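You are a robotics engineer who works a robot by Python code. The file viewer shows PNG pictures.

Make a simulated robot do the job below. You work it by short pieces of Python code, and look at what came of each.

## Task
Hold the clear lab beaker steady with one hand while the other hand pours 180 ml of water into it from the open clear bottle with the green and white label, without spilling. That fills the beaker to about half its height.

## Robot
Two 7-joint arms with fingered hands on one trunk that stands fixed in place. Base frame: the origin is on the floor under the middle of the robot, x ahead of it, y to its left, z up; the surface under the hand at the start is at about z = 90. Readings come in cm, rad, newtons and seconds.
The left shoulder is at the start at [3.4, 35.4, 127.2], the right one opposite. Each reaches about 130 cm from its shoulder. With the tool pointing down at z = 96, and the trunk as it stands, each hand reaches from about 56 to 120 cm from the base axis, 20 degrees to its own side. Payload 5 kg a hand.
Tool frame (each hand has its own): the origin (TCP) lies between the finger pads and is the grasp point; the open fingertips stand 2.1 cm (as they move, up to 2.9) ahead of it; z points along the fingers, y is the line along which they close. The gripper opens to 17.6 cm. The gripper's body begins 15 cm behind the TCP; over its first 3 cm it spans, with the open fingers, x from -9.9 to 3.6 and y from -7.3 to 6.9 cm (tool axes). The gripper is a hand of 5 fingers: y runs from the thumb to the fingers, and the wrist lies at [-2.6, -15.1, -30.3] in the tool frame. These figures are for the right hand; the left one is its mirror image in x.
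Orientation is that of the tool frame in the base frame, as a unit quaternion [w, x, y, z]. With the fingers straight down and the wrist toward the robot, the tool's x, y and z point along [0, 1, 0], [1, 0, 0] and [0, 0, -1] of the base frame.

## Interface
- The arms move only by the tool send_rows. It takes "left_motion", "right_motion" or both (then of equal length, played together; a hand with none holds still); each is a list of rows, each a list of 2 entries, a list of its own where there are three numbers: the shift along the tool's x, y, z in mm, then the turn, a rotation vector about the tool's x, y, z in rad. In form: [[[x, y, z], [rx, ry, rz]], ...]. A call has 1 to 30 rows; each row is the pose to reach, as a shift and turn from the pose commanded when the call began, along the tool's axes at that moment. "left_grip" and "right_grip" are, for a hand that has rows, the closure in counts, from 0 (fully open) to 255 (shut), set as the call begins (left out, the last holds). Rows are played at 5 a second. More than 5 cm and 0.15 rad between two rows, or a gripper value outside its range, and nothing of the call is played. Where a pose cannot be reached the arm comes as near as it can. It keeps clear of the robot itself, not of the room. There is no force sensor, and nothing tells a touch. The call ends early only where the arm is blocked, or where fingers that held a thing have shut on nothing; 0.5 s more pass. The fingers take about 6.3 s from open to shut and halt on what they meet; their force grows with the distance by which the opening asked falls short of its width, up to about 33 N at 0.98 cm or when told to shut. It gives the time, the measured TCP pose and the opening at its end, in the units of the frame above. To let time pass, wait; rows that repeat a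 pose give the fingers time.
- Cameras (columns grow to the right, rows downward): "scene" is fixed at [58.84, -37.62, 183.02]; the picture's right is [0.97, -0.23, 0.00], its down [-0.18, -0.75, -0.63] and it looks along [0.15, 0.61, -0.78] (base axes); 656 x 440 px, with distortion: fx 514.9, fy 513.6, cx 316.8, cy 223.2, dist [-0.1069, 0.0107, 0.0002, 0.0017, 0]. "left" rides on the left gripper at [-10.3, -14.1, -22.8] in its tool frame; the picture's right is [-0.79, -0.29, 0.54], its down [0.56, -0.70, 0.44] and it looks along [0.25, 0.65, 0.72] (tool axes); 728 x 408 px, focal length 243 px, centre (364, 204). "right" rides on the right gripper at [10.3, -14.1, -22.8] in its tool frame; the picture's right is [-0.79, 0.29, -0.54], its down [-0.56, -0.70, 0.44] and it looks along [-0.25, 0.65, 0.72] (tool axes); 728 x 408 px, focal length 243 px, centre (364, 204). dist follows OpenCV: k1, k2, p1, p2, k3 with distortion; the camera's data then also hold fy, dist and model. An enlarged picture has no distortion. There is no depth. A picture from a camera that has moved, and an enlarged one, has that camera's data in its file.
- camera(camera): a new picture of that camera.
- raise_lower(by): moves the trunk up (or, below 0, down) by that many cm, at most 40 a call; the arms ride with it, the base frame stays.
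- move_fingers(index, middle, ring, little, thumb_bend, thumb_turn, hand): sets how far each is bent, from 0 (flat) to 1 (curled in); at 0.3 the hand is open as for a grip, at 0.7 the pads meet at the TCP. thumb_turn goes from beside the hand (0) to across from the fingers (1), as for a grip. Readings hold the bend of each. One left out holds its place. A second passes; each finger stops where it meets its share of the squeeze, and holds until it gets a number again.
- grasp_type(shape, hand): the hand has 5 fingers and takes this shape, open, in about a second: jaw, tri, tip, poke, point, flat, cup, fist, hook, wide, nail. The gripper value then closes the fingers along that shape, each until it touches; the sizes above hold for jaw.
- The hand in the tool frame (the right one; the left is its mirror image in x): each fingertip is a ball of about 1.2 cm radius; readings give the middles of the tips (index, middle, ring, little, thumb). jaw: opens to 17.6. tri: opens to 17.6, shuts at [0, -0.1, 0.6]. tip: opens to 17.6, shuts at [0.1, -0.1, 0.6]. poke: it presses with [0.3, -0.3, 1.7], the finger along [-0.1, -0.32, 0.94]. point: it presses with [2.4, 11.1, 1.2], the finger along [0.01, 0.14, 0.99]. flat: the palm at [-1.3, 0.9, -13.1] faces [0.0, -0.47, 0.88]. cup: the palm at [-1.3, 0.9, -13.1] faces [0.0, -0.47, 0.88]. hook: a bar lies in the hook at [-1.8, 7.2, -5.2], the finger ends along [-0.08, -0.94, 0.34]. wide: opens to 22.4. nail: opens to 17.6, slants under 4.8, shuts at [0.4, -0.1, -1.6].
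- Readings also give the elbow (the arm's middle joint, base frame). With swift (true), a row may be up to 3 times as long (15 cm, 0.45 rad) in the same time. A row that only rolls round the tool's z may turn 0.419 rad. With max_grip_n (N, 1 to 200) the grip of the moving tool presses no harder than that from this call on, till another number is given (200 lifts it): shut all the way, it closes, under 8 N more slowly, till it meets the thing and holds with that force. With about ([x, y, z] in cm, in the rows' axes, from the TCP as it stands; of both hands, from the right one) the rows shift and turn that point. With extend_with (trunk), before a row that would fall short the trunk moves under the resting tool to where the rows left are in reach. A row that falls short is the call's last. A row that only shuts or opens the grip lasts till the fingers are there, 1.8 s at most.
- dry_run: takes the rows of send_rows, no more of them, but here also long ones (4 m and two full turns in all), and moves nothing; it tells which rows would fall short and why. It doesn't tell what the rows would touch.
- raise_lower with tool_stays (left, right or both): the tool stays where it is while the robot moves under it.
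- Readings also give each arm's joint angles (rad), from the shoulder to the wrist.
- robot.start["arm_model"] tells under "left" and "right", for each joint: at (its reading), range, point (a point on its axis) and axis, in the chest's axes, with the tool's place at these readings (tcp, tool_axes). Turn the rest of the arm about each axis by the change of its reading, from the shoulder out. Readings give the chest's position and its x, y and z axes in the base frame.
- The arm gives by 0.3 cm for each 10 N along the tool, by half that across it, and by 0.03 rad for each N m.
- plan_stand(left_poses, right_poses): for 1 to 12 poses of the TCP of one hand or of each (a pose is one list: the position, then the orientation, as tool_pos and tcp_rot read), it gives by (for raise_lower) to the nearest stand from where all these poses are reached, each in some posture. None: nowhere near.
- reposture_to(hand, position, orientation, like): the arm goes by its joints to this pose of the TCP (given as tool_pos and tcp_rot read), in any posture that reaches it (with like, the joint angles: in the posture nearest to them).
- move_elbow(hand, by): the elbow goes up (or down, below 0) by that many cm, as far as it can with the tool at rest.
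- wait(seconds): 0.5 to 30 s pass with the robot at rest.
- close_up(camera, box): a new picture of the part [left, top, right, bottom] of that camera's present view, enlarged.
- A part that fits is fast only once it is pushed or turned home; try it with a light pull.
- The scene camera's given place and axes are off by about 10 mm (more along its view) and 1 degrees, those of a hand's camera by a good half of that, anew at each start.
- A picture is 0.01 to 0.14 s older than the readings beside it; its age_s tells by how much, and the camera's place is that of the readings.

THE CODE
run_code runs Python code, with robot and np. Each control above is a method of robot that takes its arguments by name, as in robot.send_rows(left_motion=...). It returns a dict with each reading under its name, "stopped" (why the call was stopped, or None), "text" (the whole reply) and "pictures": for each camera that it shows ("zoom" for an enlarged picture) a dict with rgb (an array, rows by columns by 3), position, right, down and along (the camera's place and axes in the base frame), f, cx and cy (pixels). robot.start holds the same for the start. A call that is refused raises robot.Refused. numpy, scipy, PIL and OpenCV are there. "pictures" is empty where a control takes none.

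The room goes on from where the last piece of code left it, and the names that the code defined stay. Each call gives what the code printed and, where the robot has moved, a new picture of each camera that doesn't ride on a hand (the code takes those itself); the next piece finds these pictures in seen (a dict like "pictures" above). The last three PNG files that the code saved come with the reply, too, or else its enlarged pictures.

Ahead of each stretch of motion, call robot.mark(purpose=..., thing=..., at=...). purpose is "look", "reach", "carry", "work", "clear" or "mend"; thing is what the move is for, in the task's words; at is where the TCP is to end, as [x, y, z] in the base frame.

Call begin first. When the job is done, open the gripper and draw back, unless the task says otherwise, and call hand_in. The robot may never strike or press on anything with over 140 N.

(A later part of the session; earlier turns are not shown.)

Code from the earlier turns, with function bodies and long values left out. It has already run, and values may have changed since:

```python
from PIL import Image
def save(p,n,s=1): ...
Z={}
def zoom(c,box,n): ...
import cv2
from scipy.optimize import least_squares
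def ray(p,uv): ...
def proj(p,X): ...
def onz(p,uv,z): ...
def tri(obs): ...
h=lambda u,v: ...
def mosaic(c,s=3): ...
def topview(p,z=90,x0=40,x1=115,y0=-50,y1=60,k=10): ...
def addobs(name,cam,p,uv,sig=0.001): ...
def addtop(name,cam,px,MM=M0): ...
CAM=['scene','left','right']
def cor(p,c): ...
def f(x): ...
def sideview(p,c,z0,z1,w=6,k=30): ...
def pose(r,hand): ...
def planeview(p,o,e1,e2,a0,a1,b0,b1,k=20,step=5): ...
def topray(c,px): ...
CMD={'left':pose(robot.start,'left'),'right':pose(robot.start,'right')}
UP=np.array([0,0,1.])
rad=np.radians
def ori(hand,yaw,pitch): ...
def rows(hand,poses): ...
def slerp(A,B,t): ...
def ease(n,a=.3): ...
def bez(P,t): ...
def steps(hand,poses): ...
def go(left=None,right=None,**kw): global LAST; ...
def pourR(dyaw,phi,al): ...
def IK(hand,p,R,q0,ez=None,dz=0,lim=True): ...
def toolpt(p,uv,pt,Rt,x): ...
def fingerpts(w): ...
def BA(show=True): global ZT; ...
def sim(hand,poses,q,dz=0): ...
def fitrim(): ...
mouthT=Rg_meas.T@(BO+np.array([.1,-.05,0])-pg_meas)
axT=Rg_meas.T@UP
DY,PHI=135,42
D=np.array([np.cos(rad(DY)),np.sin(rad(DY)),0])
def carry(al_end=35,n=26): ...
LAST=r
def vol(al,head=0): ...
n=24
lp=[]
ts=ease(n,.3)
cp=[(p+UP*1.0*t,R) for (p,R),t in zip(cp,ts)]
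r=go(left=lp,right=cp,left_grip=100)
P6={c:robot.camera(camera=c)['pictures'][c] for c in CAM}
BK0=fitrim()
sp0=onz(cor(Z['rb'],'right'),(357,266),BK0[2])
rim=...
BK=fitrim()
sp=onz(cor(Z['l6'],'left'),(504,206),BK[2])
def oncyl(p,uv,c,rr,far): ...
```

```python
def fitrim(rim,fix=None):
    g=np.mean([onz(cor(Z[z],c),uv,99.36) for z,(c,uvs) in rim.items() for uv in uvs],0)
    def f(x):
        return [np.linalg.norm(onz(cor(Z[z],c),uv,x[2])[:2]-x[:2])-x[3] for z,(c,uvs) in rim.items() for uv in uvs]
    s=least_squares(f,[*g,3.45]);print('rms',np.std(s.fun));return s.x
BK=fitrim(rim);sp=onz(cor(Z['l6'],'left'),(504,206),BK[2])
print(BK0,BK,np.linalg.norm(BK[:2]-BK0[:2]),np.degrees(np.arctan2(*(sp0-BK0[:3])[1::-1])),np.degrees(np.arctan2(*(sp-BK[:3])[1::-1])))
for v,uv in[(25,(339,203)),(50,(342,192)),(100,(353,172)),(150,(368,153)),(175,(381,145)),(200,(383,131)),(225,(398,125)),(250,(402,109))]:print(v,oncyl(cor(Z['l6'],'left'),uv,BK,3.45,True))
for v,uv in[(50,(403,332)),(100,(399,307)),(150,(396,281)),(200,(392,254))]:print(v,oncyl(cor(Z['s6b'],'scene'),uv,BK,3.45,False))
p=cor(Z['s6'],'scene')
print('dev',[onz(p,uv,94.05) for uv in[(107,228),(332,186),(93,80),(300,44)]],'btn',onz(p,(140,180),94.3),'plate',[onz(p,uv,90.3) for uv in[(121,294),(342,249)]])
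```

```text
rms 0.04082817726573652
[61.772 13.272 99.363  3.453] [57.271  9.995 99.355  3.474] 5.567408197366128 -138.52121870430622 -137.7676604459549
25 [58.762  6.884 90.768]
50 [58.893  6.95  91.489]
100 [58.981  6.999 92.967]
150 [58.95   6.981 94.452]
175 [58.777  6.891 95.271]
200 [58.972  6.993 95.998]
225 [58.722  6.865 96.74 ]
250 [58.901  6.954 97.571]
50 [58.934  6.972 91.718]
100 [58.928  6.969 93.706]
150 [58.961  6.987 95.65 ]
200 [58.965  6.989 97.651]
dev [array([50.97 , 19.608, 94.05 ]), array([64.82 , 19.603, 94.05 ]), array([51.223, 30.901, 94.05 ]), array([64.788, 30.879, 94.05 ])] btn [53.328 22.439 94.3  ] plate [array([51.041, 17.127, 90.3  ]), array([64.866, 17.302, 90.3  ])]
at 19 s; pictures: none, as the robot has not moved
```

```python
CMD['left']=pose(r,'left');CMD['right']=pose(r,'right')
LYAW=-112
RL=ori('left',LYAW,45);fl=np.array([np.cos(rad(LYAW)),np.sin(rad(LYAW)),0]);PL=np.array([BK[0],BK[1],96.3])+.1*fl
lp=[(bez([CMD['left'][0],PL-8*RL[:,2],PL-4*RL[:,2],PL],t),slerp(CMD['left'][1],RL,min(1,t*1.5))) for t in ease(10,.35)]
ft=np.array(r['left_fingertips'])
for p,R in lp:
    T_=p+ft@R.T;print(p,np.hypot(np.linalg.norm(T_[:,:2]-BK[:2],axis=1)-3.6,np.maximum(0,T_[:,2]-99.4))-1.3)
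d=robot.dry_run(left_motion=rows('left',lp))['text'];print(d)
if d.startswith('every'):
    robot.mark(purpose='reach',thing='clear lab beaker',at=PL.tolist())
    r=go(left=lp)
    zoom('scene',[200,260,340,380],'s7');zoom('left',[300,180,450,330],'l7')
```

```text
[ 62.189  17.335 102.035] [ 7.817  8.637 10.409 13.358  4.005]
[ 61.483  16.728 101.918] [ 6.823  7.617  9.406 12.378  3.729]
[ 60.595  15.837 101.574] [ 5.468  6.25   8.054 11.042  3.313]
[ 59.768  14.83  100.98 ] [4.093 4.915 6.688 9.667 2.844]
[ 59.079  13.808 100.201] [2.918 3.783 5.468 8.406 2.438]
[58.5   12.775 99.276] [2.098 2.871 4.408 7.263 2.188]
[58.001 11.733 98.243] [1.769 2.267 3.576 6.287 1.939]
[57.596 10.79  97.254] [1.708 1.92  2.965 5.496 1.806]
[57.328 10.136 96.552] [1.77  1.775 2.608 4.986 1.793]
[57.234  9.902 96.3  ] [1.811 1.742 2.493 4.811 1.805]
every row is in reach
left fingertips at the last pose, as now bent (base frame): [[62.9, 6.3, 96.7], [63.7, 8.2, 94.6], [64.7, 10.5, 93.1], [66.3, 13.5, 92.7], [50.9, 12.0, 96.1]]
t 21.1 stopped None
left [57.26 10.   96.44] err [0.026 0.098 0.14 ] [-0.004 -0.003 -0.001] w 10.7 elbow [19.29, 67.33, 100.36] q [0.387, 0.731, -0.517, 2.178, 1.178, -1.037, 0.702]
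s7 (444, 656, 3) {'position': array([ 58.84, -37.62, 183.02]), 'right': array([ 0.972, -0.234,  0.   ]), 'down': array([-0.182, -0.754, -0.631]), 'along': array([ 0.148,  0.613, -0.776]), 'f': 1859.4, 'cx': 500.3, 'cy': -133.4, 'age_s': 0.108}
l7 (408, 728, 3) {'position': array([ 47.44,  23.53, 119.88]), 'right': array([-0.621, -0.764,  0.178]), 'down': array([-0.619,  0.337, -0.71 ]), 'along': array([ 0.482, -0.55 , -0.682]), 'f': 659.8, 'cx': 334.1, 'cy': 65.3, 'age_s': 0.12}
at 21 s; pictures: scene, s7.png, l7.png
```

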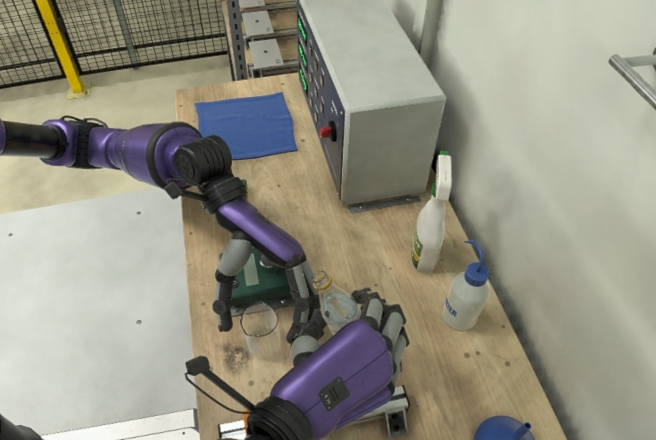

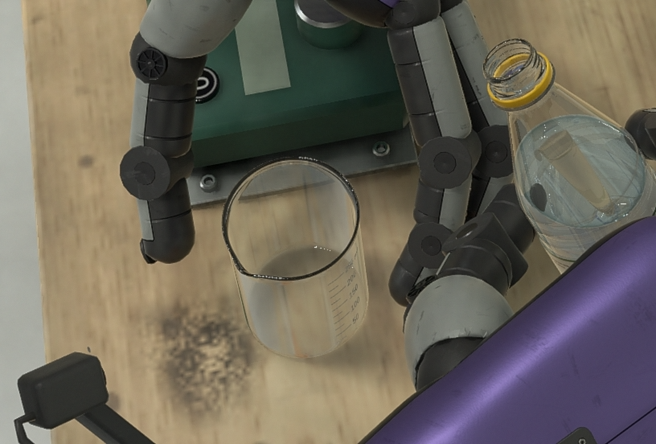

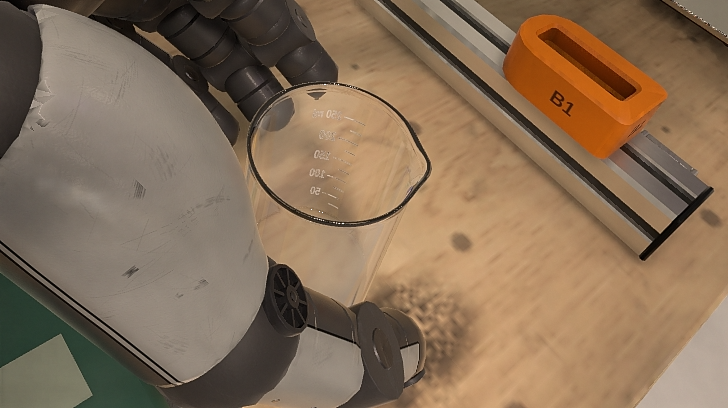

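```python
r=go(left=[(PL,RL)],left_grip=255,max_grip_n=10)
print(r['left_fingertips'],r['left_bend'],r['right_gripper_width'],r['right_fingertips'])
zoom('scene',[200,260,340,380],'s8');zoom('left',[300,180,450,330],'l8');zoom('scene',[220,290,300,370],'s8b')
```

```text
t 23.5 stopped None
left [57.28  9.96 96.48] err [0.046 0.058 0.18 ] [-0.    -0.004 -0.001] w 6.12 elbow [18.9, 67.41, 100.26] q [0.389, 0.73, -0.517, 2.18, 1.175, -1.037, 0.703]
[[-1.18, 4.16, 0.69], [1.91, 4.39, 0.69], [4.81, 3.73, 0.02], [7.42, 4.08, -2.09], [0.0, -4.68, 0.42]] [0.57, 0.56, 0.59, 0.59, 0.56, 1.0] 4.97 [[0.97, 3.41, 0.72], [-1.88, 3.88, 0.55], [-4.8, 3.88, -0.03], [-7.35, 3.62, -2.13], [-0.04, -3.96, 0.49]]
s8 (444, 656, 3) {'position': array([ 58.84, -37.62, 183.02]), 'right': array([ 0.972, -0.234,  0.   ]), 'down': array([-0.182, -0.754, -0.631]), 'along': array([ 0.148,  0.613, -0.776]), 'f': 1859.4, 'cx': 500.3, 'cy': -133.4, 'age_s': 0.134}
l8 (408, 728, 3) {'position': array([ 47.43,  23.46, 119.95]), 'right': array([-0.62 , -0.764,  0.177]), 'down': array([-0.618,  0.337, -0.71 ]), 'along': array([ 0.483, -0.55 , -0.681]), 'f': 659.8, 'cx': 334.1, 'cy': 65.3, 'age_s': 0.113}
s8b (444, 656, 3) {'position': array([ 58.84, -37.62, 183.02]), 'right': array([ 0.972, -0.234,  0.   ]), 'down': array([-0.182, -0.754, -0.631]), 'along': array([ 0.148,  0.613, -0.776]), 'f': 2786.0, 'cx': 639.2, 'cy': -363.1, 'age_s': 0.134}
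at 24 s; pictures: scene, s8.png, l8.png, s8b.png
```

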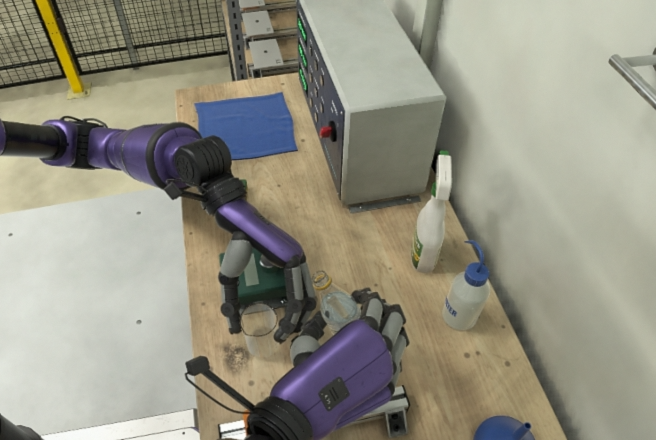

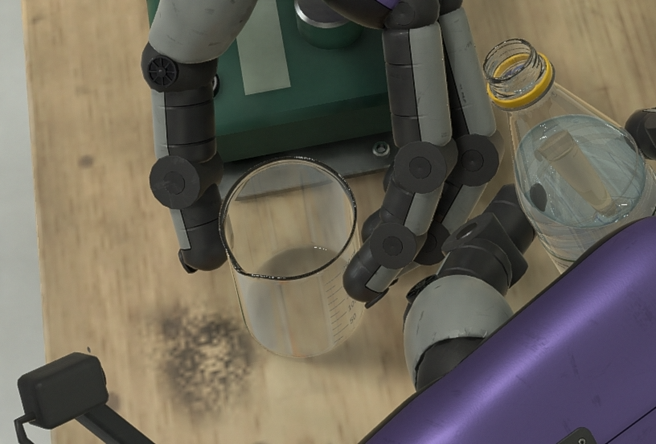

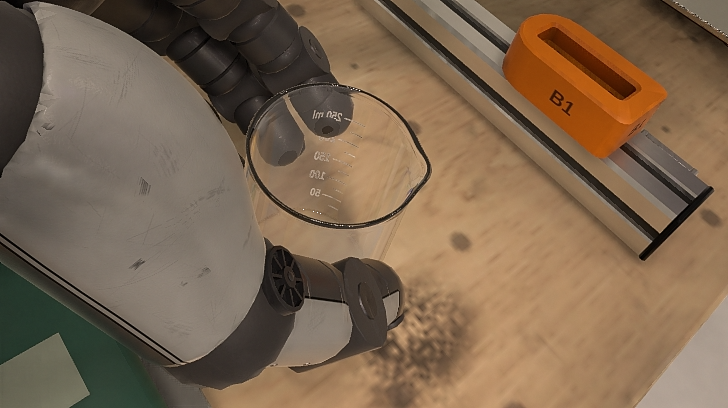

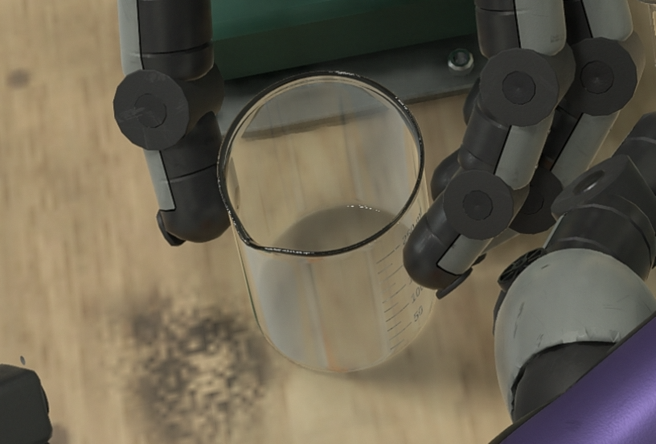

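```python
sh=np.array([1.9,2.3,0])
robot.mark(purpose='mend',thing='clear lab beaker',at=(PL+sh).tolist())
r=go(left=[(bez([PL,PL+.8*UP,PL+sh+.8*UP,PL+sh-.05*UP],t),RL) for t in ease(6,.4)])
BKc=np.array([BK[0]-.1+1.9,BK[1]+.03+2.3,0])
def pourpose(al,back,z):
    R=pourR(DY,PHI,al);a=R@axT;dn=-UP+a*a[2];dn/=np.linalg.norm(dn)
    lip=BKc-D*back+z*UP;return lip-1.25*dn-R@mouthT,R
def lipof(p,R):
    a=R@axT;dn=-UP+a*a[2];dn/=np.linalg.norm(dn);return p+R@mouthT+1.25*dn,np.degrees(np.arccos(a[2]))
l0,a0=lipof(*CMD['right']);print(l0,a0)
l1=BKc-D*1.0+104.5*UP
pp=[]
for t in ease(14,.4):
    al=30+36*t;l=bez([l0,(l0+l1)/2+UP*1,l1],t);p,R=pourpose(al,0,0);p=p+l-BKc;pp.append((p,R));
print([ (p+R@(mouthT-21.1*axT)).round(1) for p,R in pp[::3]])
d=robot.dry_run(right_motion=rows('right',pp+[pourpose(a,.8,102) for a in(72,78,84,90)]))['text'];print(d)
if d.startswith('every'):
    robot.mark(purpose='work',thing='pour water from the bottle into the beaker',at=pp[-1][0].tolist())
    r=go(right=pp,max_grip_n=22);print(lipof(*pose(r,'right')),r['left_gripper_width'])
    zoom('scene',[210,260,350,380],'s9');zoom('left',[290,130,470,310],'l9')
    P9=robot.camera(camera='right')['pictures']['right'];save(P9,'right.png',2)
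```

```text
t 25.0 stopped None
left [59.13 12.18 96.47] err [-0.004 -0.022  0.22 ] [-0.005 -0.005 -0.002] w 6.16 elbow [19.55, 68.22, 101.33] q [0.4, 0.752, -0.494, 2.129, 1.248, -1.028, 0.639]
[ 67.411   7.605 114.697] 29.525874990066658
[array([75.7, -0.5, 97. ]), array([75.7, -1.1, 96.8]), array([75.3, -1.9, 96.8]), array([74.6, -2.2, 96.9]), array([73.9, -2.2, 96.9])]
every row is in reach
right fingertips at the last pose, as now bent (base frame): [[68.5, 8.2, 104.4], [70.1, 6.0, 105.4], [71.2, 3.4, 106.3], [70.9, 0.5, 108.1], [65.4, 3.8, 99.2]]
t 28.2 stopped None
right [ 66.56   5.99 101.11] err [-0.097  0.133  0.013] [-0.004  0.003  0.   ] w 4.86 elbow [32.49, -59.3, 102.68] q [0.738, 0.567, -1.237, 2.238, -0.293, -0.958, 1.321]
(array([ 59.693,  11.766, 104.509]), np.float64(65.69850558475184)) 6.15
s9 (444, 656, 3) {'position': array([ 58.84, -37.62, 183.02]), 'right': array([ 0.972, -0.234,  0.   ]), 'down': array([-0.182, -0.754, -0.631]), 'along': array([ 0.148,  0.613, -0.776]), 'f': 1862.1, 'cx': 463.8, 'cy': -133.6, 'age_s': 0.138}
l9 (408, 728, 3) {'position': array([ 49.45,  25.88, 119.91]), 'right': array([-0.621, -0.763,  0.178]), 'down': array([-0.617,  0.336, -0.712]), 'along': array([ 0.484, -0.552, -0.679]), 'f': 549.8, 'cx': 327.7, 'cy': 167.7, 'age_s': 0.117}
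at 28 s; pictures: scene, s9.png, l9.png, right.png
```

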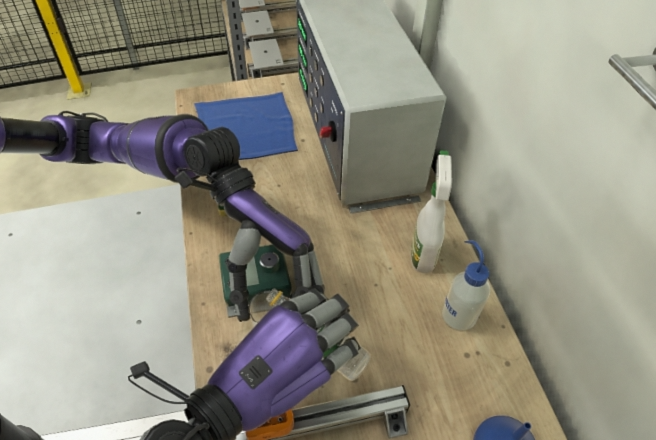

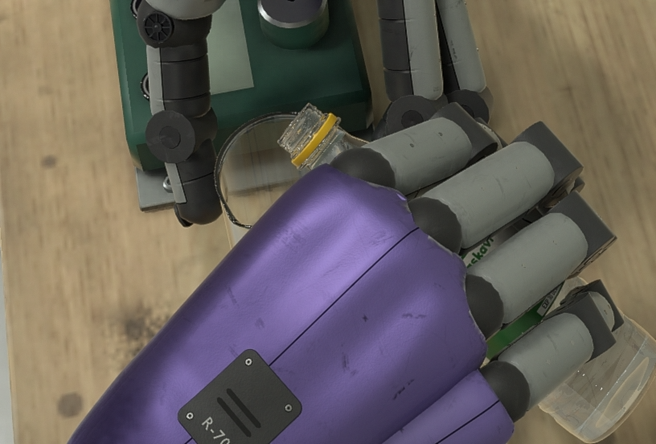

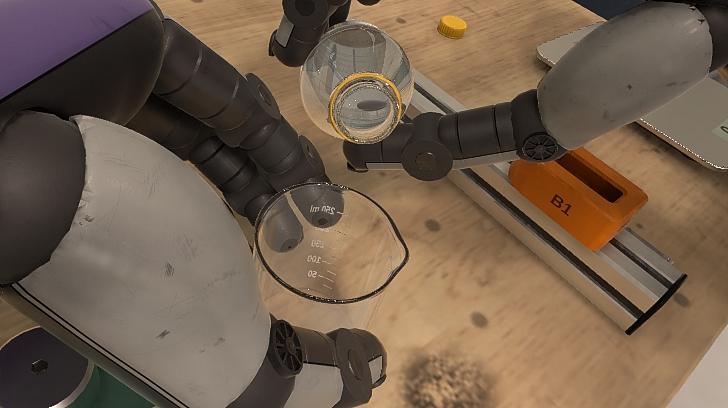

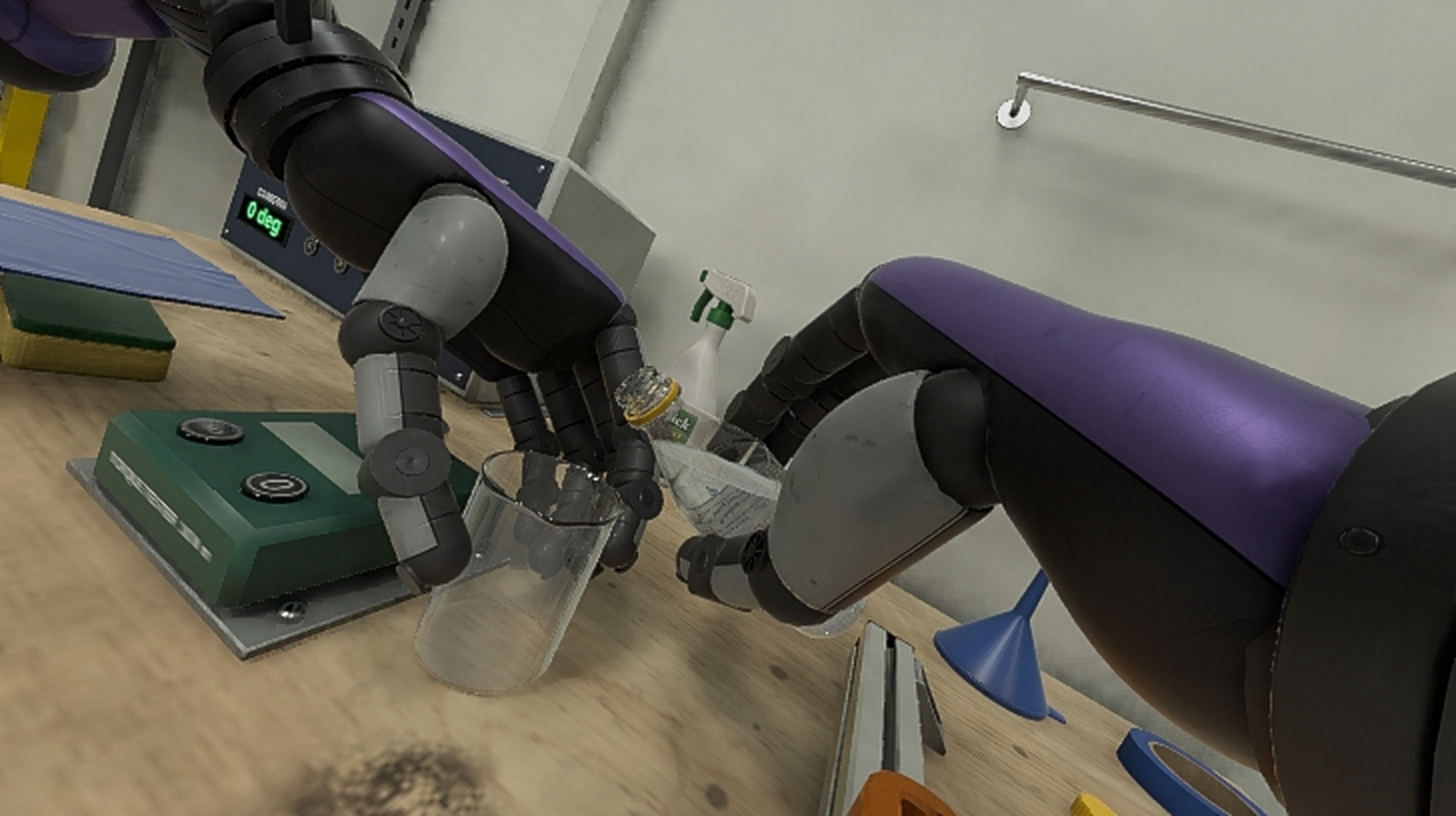

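```python
def qz(c,pts,n,m=8):
    b=robot.camera(camera=c)['pictures'][c];uv=proj(cor(b,c),pts);H,W=b['rgb'].shape[:2]
    box=[int(max(0,uv[:,0].min()-m)),int(max(0,uv[:,1].min()-m)),int(min(W,uv[:,0].max()+m)),int(min(H,uv[:,1].max()+m))]
    Z[n]=robot.close_up(camera=c,box=box)['pictures']['zoom'];return cor(Z[n],c)
def circ(c,rr,z,n=40):
    a=np.linspace(0,2*np.pi,n,endpoint=False);return np.stack([c[0]+rr*np.cos(a),c[1]+rr*np.sin(a),np.full(n,z)],1)
def dots(im,p,X,col):
    for u in proj(p,X):cv2.circle(im,(int(round(u[0])),int(round(u[1]))),1,col,-1)
def look(tag,ov=False):
    pts=np.vstack([circ(BKc,3.6,90),circ(BKc,3.6,99.4),BKc+105*UP])
    pr_=qz('right',pts,'r'+tag);pl_=qz('left',np.vstack([circ(BKc,3.6,93),circ(BKc,3.6,99.4),BKc+104*UP]),'l'+tag)
    if ov:
        p,R=pose(LAST,'right')
        for q in(pr_,pl_):
            q['rgb']=q['rgb'].copy();dots(q['rgb'],q,np.vstack([circ(BKc,3.45,99.36),circ(BKc,3.4,90.1),p+R@mouthT,lipof(p,R)[0]]),(255,0,0))
    Image.fromarray(sideview(pr_,BKc,87,107,w=9,k=36)).save('side.png');save(pl_,'lz.png')
look('9',True)
```

```text
at 28 s; pictures: side.png, lz.png
```

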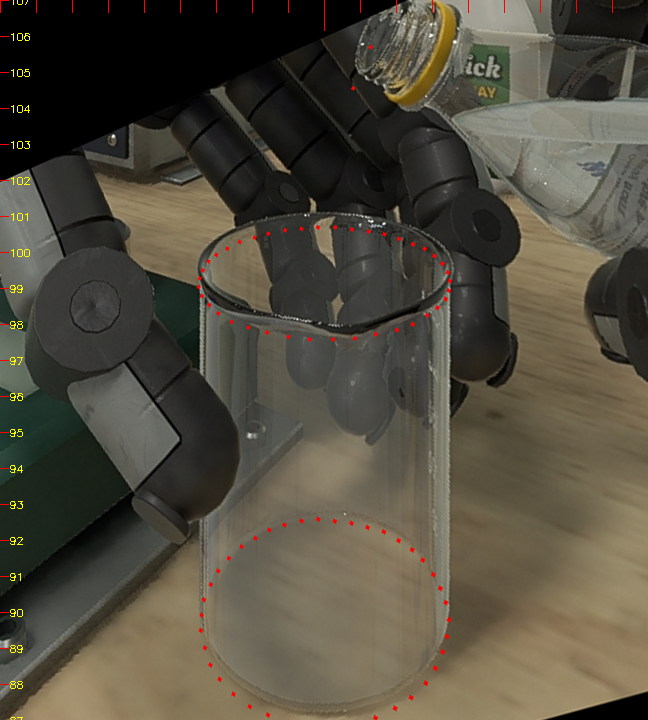

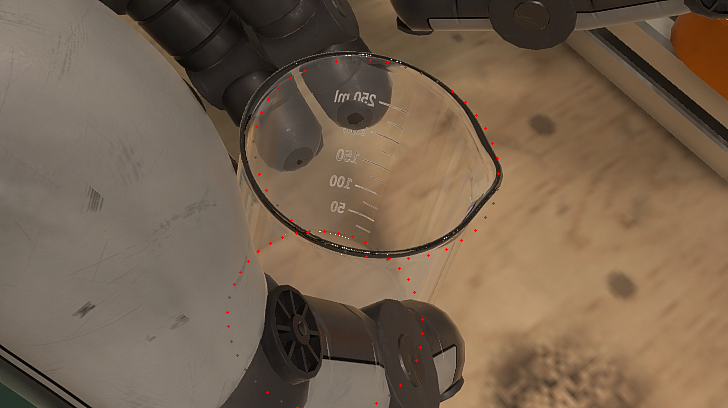

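```python
BKc=BKc+np.array([.25,.22,0])
pp=[]
for t in [.08,.26,.48,.68,.84,.94,1.]:pp.append(pourpose(66+8*t,1-.45*t,104.5-2.1*t))
for t in np.arange(1,21)/20:pp.append(pourpose(74+7*t,.55+.15*t,102.4-.6*t))
robot.mark(purpose='work',thing='pour water from the bottle into the beaker',at=pp[-1][0].tolist())
r=go(right=pp);print(lipof(*pose(r,'right')),r['left_gripper_width'])
look('10')
```

```text
t 33.7 stopped None
right [ 67.14   5.85 100.85] err [ 0.039 -0.03   0.024] [-0.005 -0.002 -0.004] w 4.68 elbow [33.78, -58.39, 102.92] q [0.771, 0.541, -1.326, 2.227, -0.442, -1.012, 1.178]
(array([ 59.879,  12.054, 101.781]), np.float64(80.91810157701181)) 6.22
at 34 s; pictures: scene, side.png, lz.png
```

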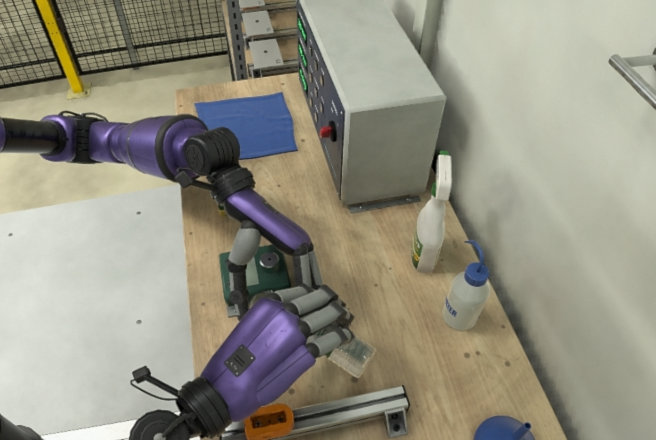

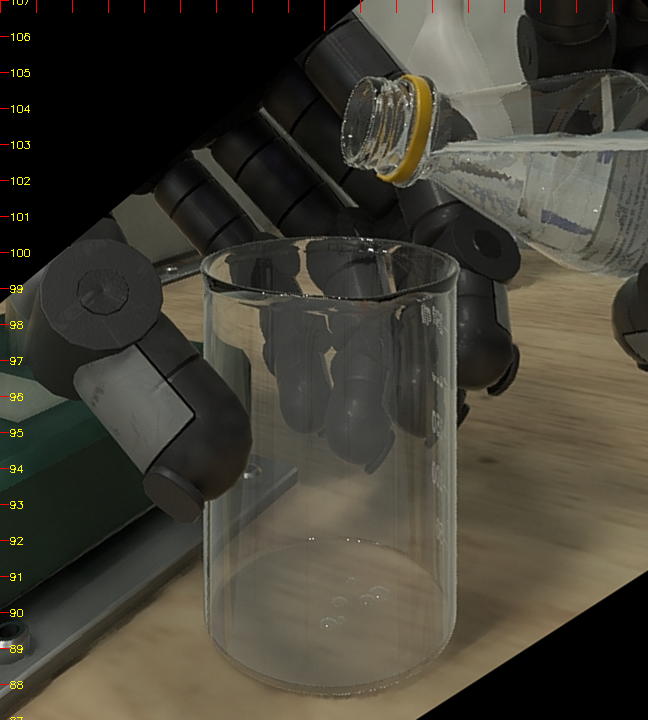

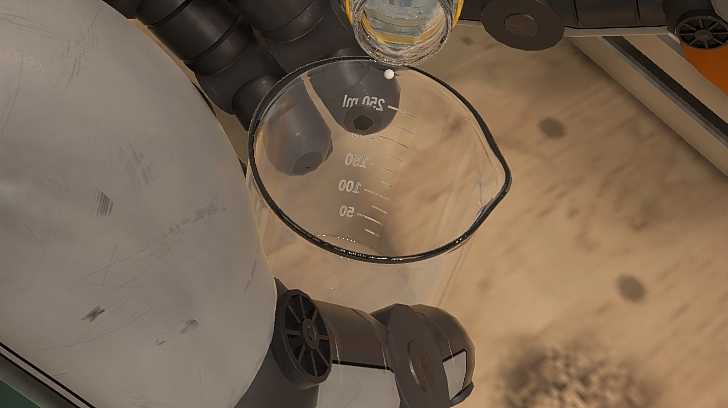

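```python
zoom('right',[290,160,430,280],'r10b');look('11')
rr=robot.camera(camera='left');print(rr.get('time'),r['right_fingertips'],r['right_bend'])
Image.fromarray(np.vstack([Z['r5']['rgb'],Z['r10b']['rgb']])).save('cmp.png')
```

```text
r10b (408, 728, 3) {'position': array([ 39.22,   1.04, 105.61]), 'right': array([ 0.226, -0.748,  0.624]), 'down': array([ 0.187, -0.595, -0.782]), 'along': array([0.956, 0.294, 0.005]), 'f': 824.7, 'cx': 377.6, 'cy': 149.6, 'age_s': 0.138}
None [[0.97, 3.41, 0.72], [-2.0, 3.68, 0.78], [-4.78, 3.64, 0.04], [-7.49, 3.25, -2.08], [0.18, -4.03, 0.53]] [0.6, 0.59, 0.6, 0.62, 0.58, 1.0]
at 34 s; pictures: side.png, lz.png, cmp.png
```

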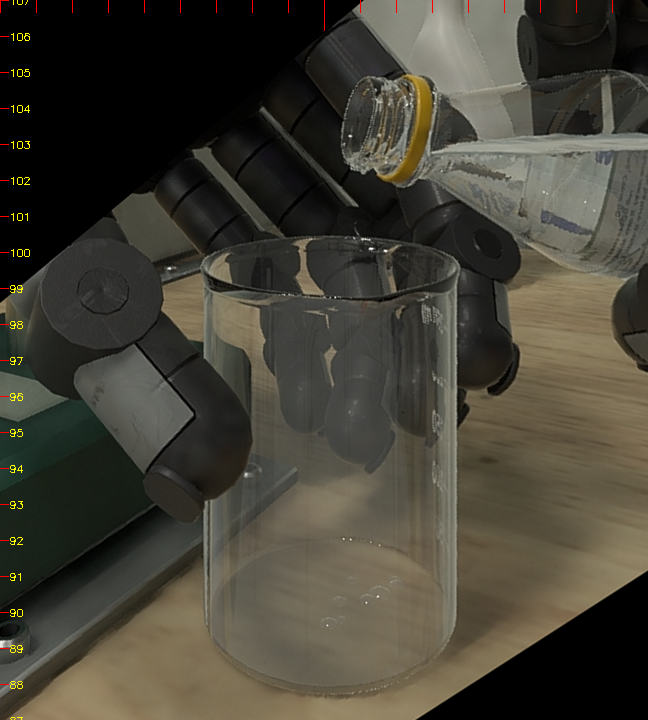

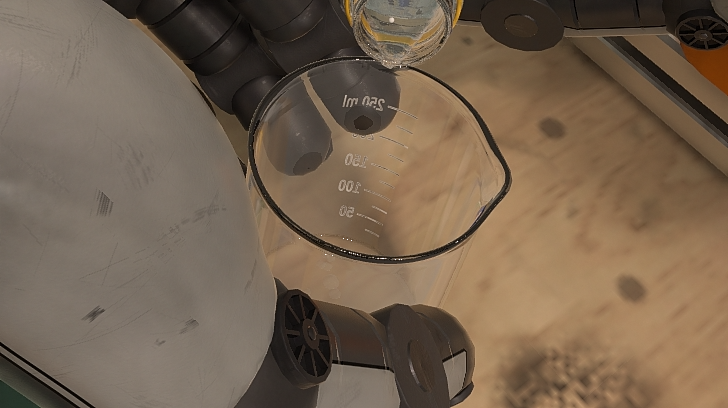

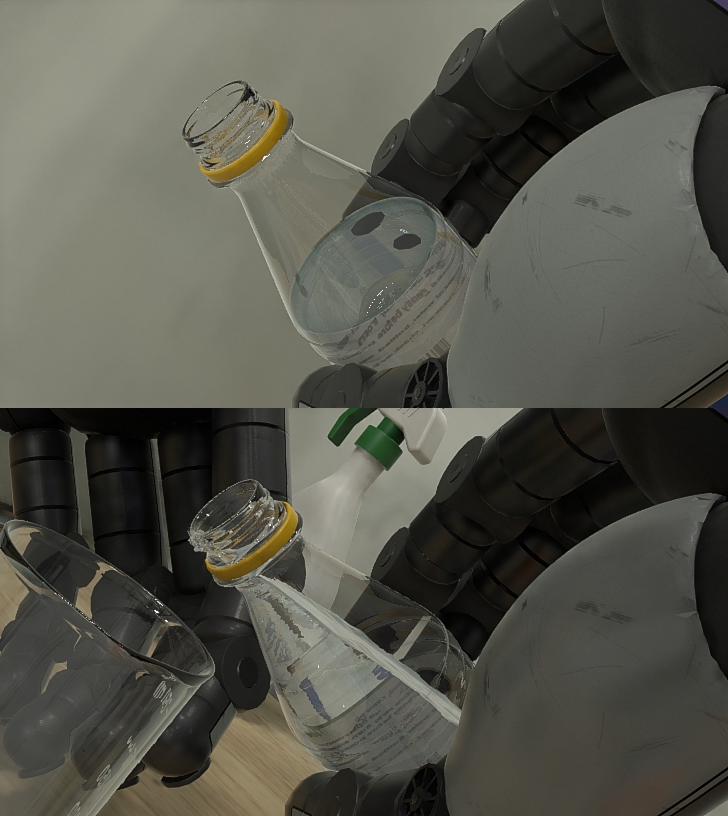

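```python
AL=81
def tilt(to,n,hold=0,back=.7,z=101.6):
    global AL,r
    pp=[pourpose(AL+(to-AL)*t,back,z) for t in np.arange(1,n+1)/n];pp+=pp[-1:]*hold
    r=go(right=pp);AL=to;print(lipof(*pose(r,'right')),r['left_gripper_width'])
tilt(84.5,10)
look('12')
```

```text
t 36.5 stopped None
right [ 67.16   5.91 101.22] err [0.03  0.06  0.011] [-0.002  0.003 -0.004] w 4.68 elbow [33.79, -57.88, 103.04] q [0.778, 0.534, -1.339, 2.229, -0.464, -1.026, 1.14]
(array([ 59.876,  12.144, 101.624]), np.float64(84.08624341089492)) 6.22
at 37 s; pictures: scene, side.png, lz.png
```

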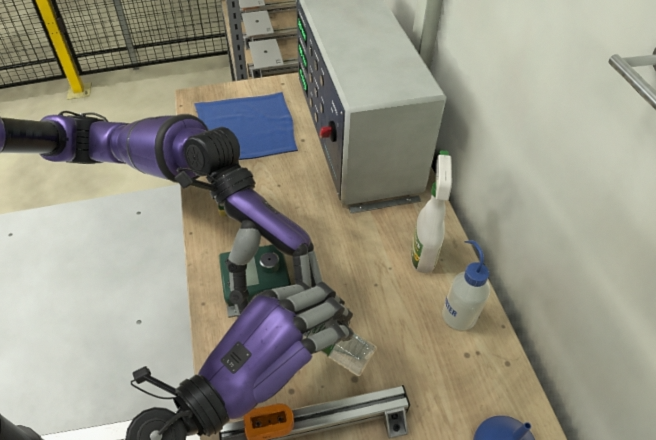

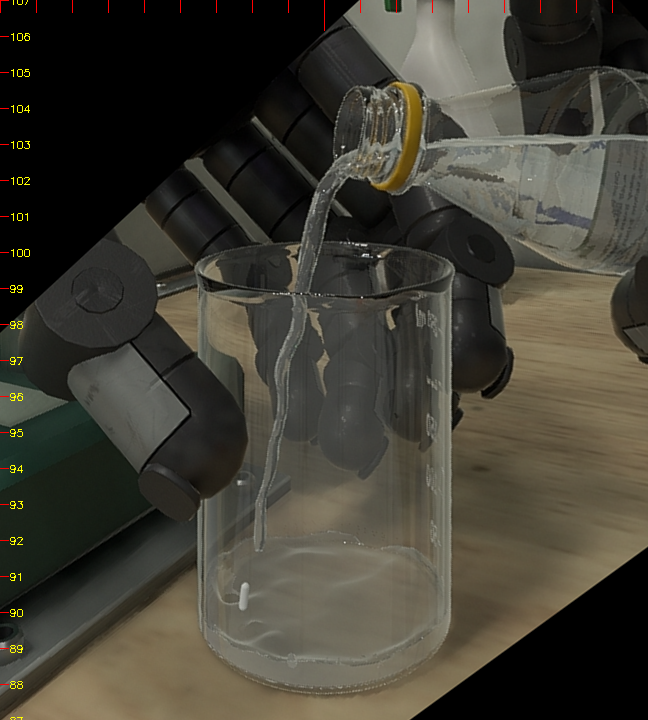

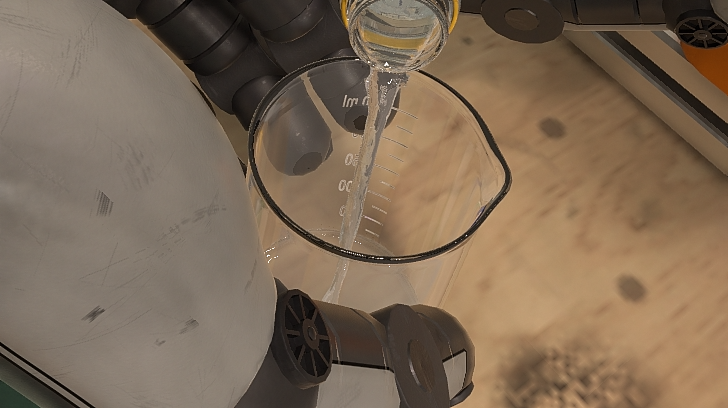

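```python
tilt(87.3,17,back=.9,z=101.4)
look('13')
```

```text
t 43.8 stopped None
right [ 67.33   5.76 101.51] err [0.054 0.057 0.034] [-0.004  0.004  0.003] w 4.68 elbow [34.22, -57.97, 104.06] q [0.796, 0.538, -1.358, 2.231, -0.476, -1.033, 1.11]
(array([ 60.   ,  11.951, 101.442]), np.float64(86.92389989280991)) 6.22
at 44 s; pictures: scene, side.png, lz.png
```

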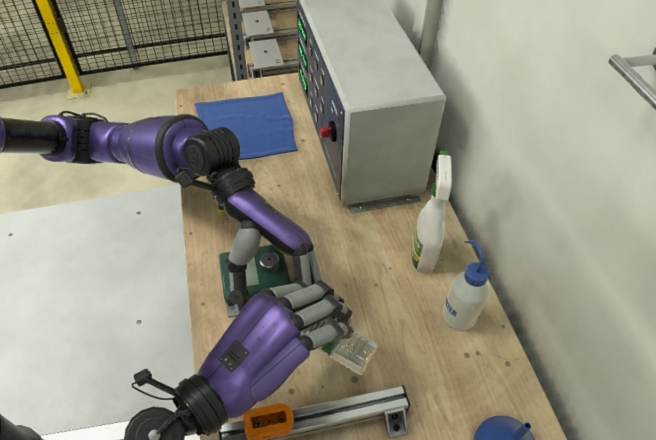

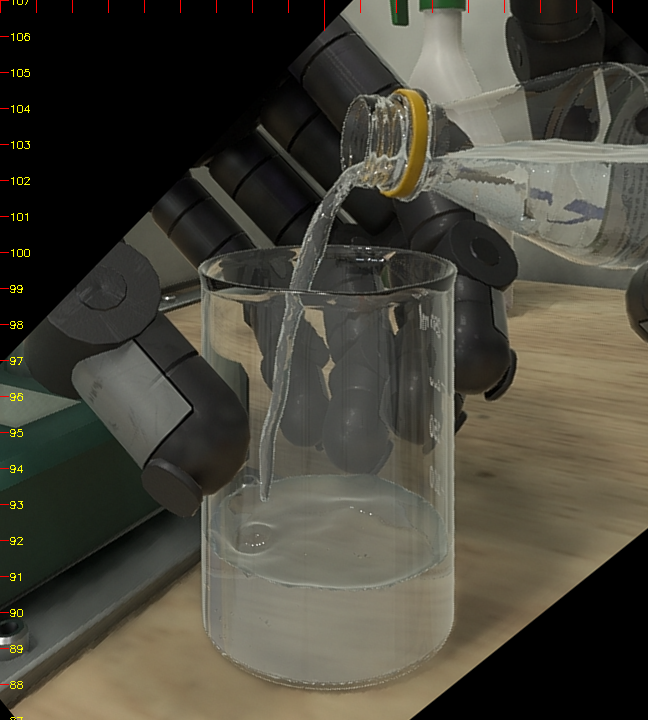

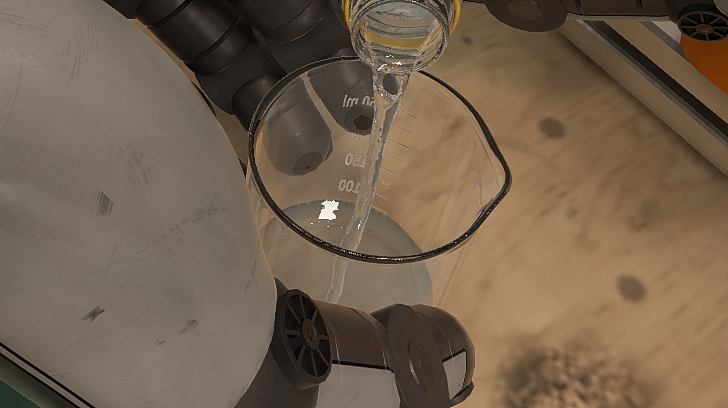

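```python
look('14');import shutil;shutil.copy('side.png','side_before.png')
tilt(89.9,14,back=.9,z=101.3)
look('15')
```

```text
t 51.2 stopped None
right [ 67.3    5.68 101.89] err [ 0.033 -0.032  0.08 ] [0.001 0.002 0.002] w 4.68 elbow [34.38, -57.89, 103.61] q [0.799, 0.531, -1.367, 2.234, -0.496, -1.045, 1.079]
(array([ 59.978,  11.862, 101.395]), np.float64(89.46421217045103)) 6.13
at 51 s; pictures: scene, side_before.png, side.png, lz.png
```

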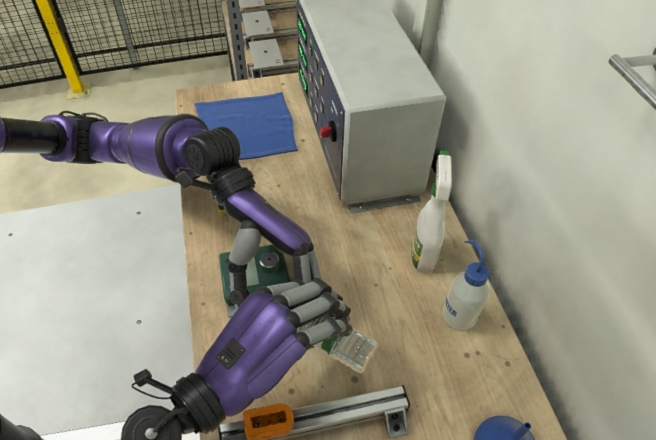

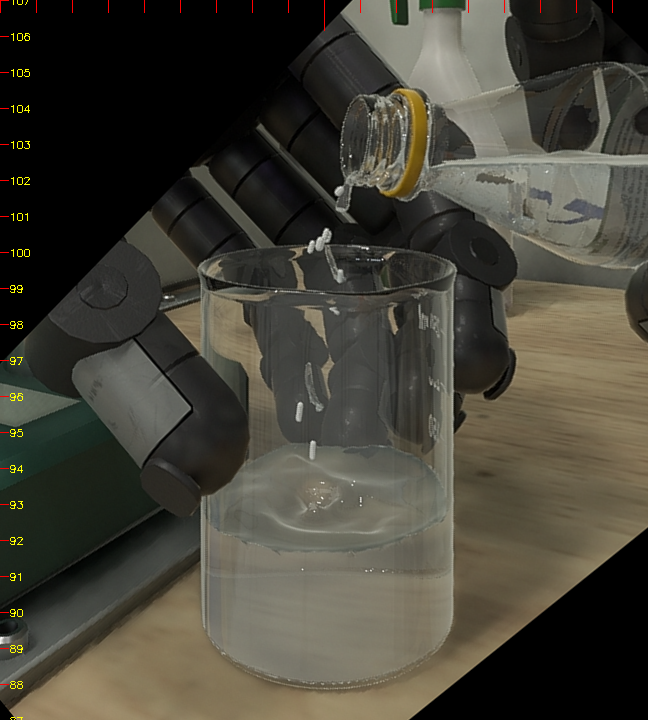

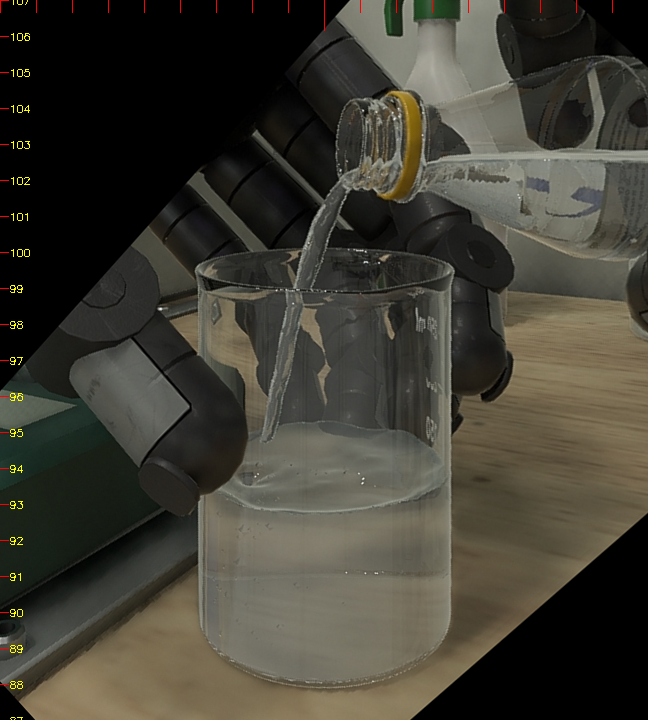

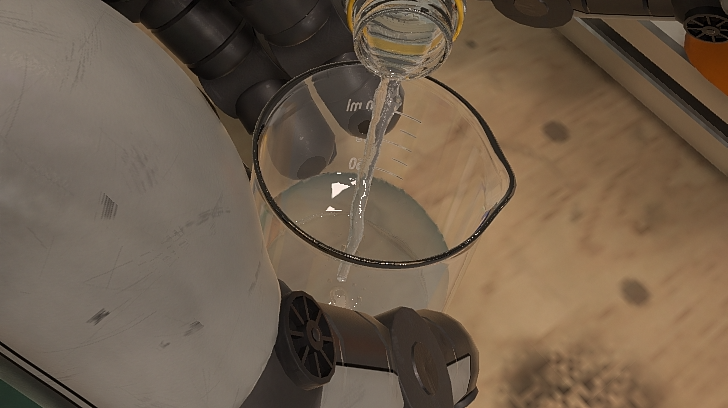

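```python
look('16')
```

```text
at 55 s; pictures: side.png, lz.png
```

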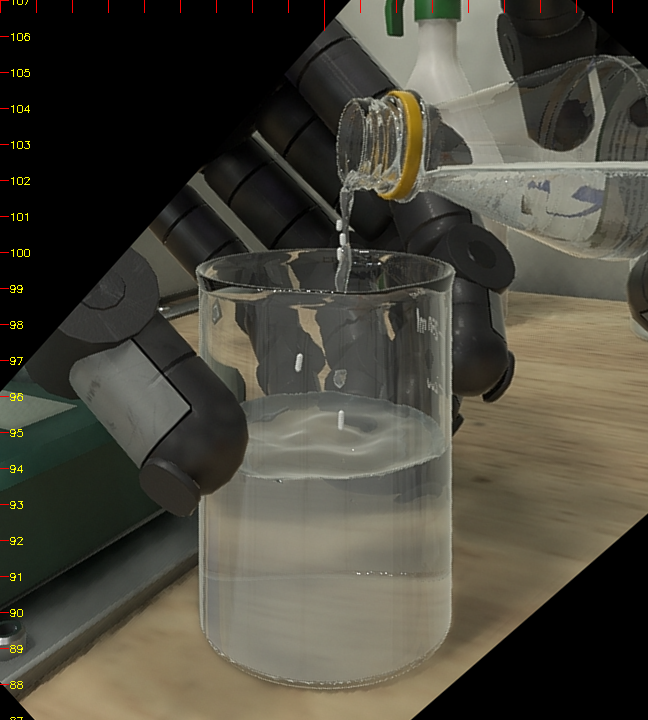

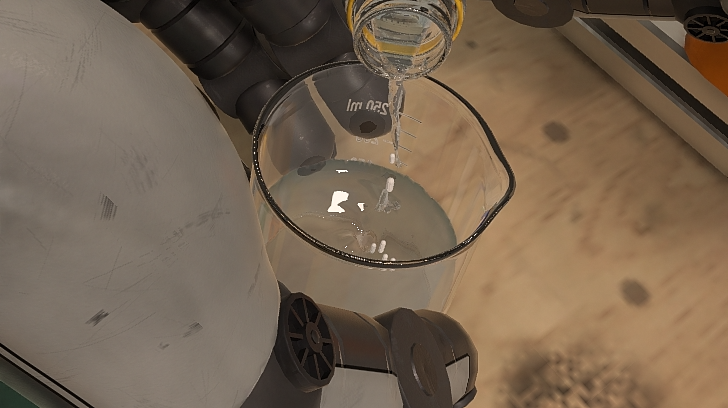

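```python
def unwrap(p,c,rr,a0,a1,z0,z1,k=70):
    a=np.arange(rad(a0),rad(a1),1/k/rr);zs=z1-np.arange(int((z1-z0)*k))/k;A,Zz=np.meshgrid(a,zs)
    Pw=np.stack([c[0]+rr*np.cos(A),c[1]+rr*np.sin(A),Zz],-1)
    uv=proj(p,Pw.reshape(-1,3)).reshape(A.shape+(2,)).astype(np.float32)
    im=cv2.remap(p['rgb'],uv[...,0],uv[...,1],cv2.INTER_CUBIC)
    for z in np.arange(np.ceil(z0),z1,.5): y=int((z1-z)*k);cv2.line(im,(0,y),(10,y),(255,0,0));cv2.putText(im,str(z),(11,y+4),0,.35,(255,255,0))
    return im
look('17')
Image.fromarray(np.hstack([unwrap(cor(Z['l6'],'left'),BK,3.45,-100,-20,89.5,100),unwrap(cor(Z['s6b'],'scene'),BK,3.45,-100,-20,89.5,100)])).save('unw.png')
q=cor(Z['r17'],'right');print(q['position'],np.linalg.norm((q['position']-BKc)[:2]))
Image.fromarray(sideview(q,BKc,87,101,w=5,k=70)).save('side.png')
```

```text
[ 37.976   0.868 103.643] 24.330520673443544
at 59 s; pictures: lz.png, unw.png, side.png
```

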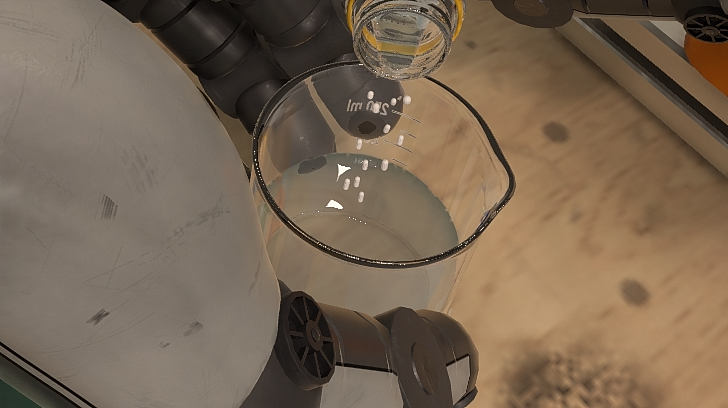

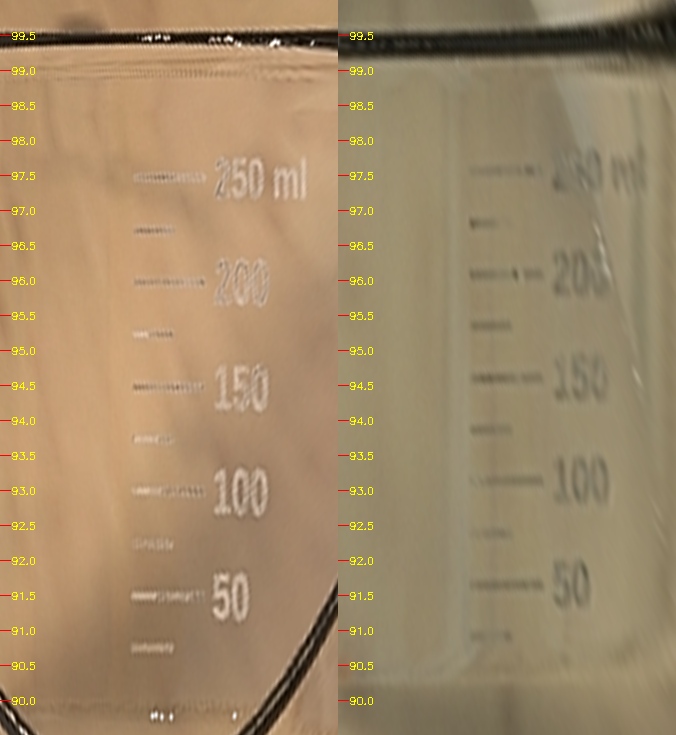

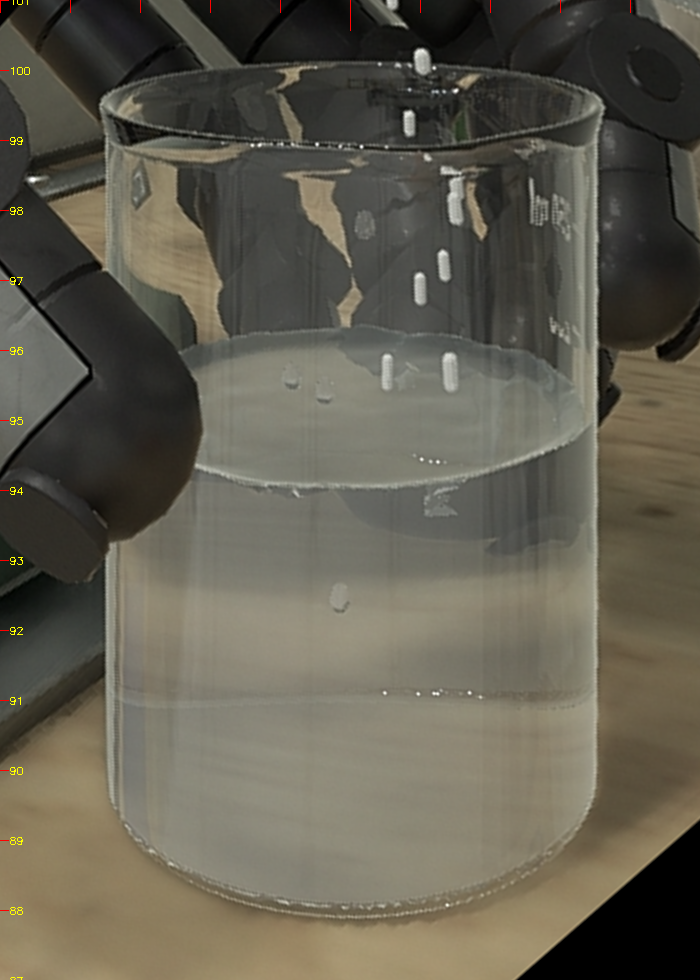

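```python
tilt(90.15,4,back=.8,z=101.3)
look('18')
q=cor(Z['r18'],'right');print(q['position'],np.linalg.norm((q['position']-BKc)[:2]))
Image.fromarray(sideview(q,BKc,87,101,w=5,k=70)).save('side.png')
```

```text
t 62.0 stopped None
right [ 67.11   5.75 101.94] err [-0.084 -0.034  0.089] [-0.008  0.001  0.001] w 4.68 elbow [34.84, -57.45, 103.63] q [0.803, 0.529, -1.37, 2.236, -0.496, -1.051, 1.07]
(array([ 59.799,  11.936, 101.345]), np.float64(90.08629630592642)) 6.08
[ 37.917   0.887 103.553] 24.373492838588437
at 62 s; pictures: scene, lz.png, side.png
```

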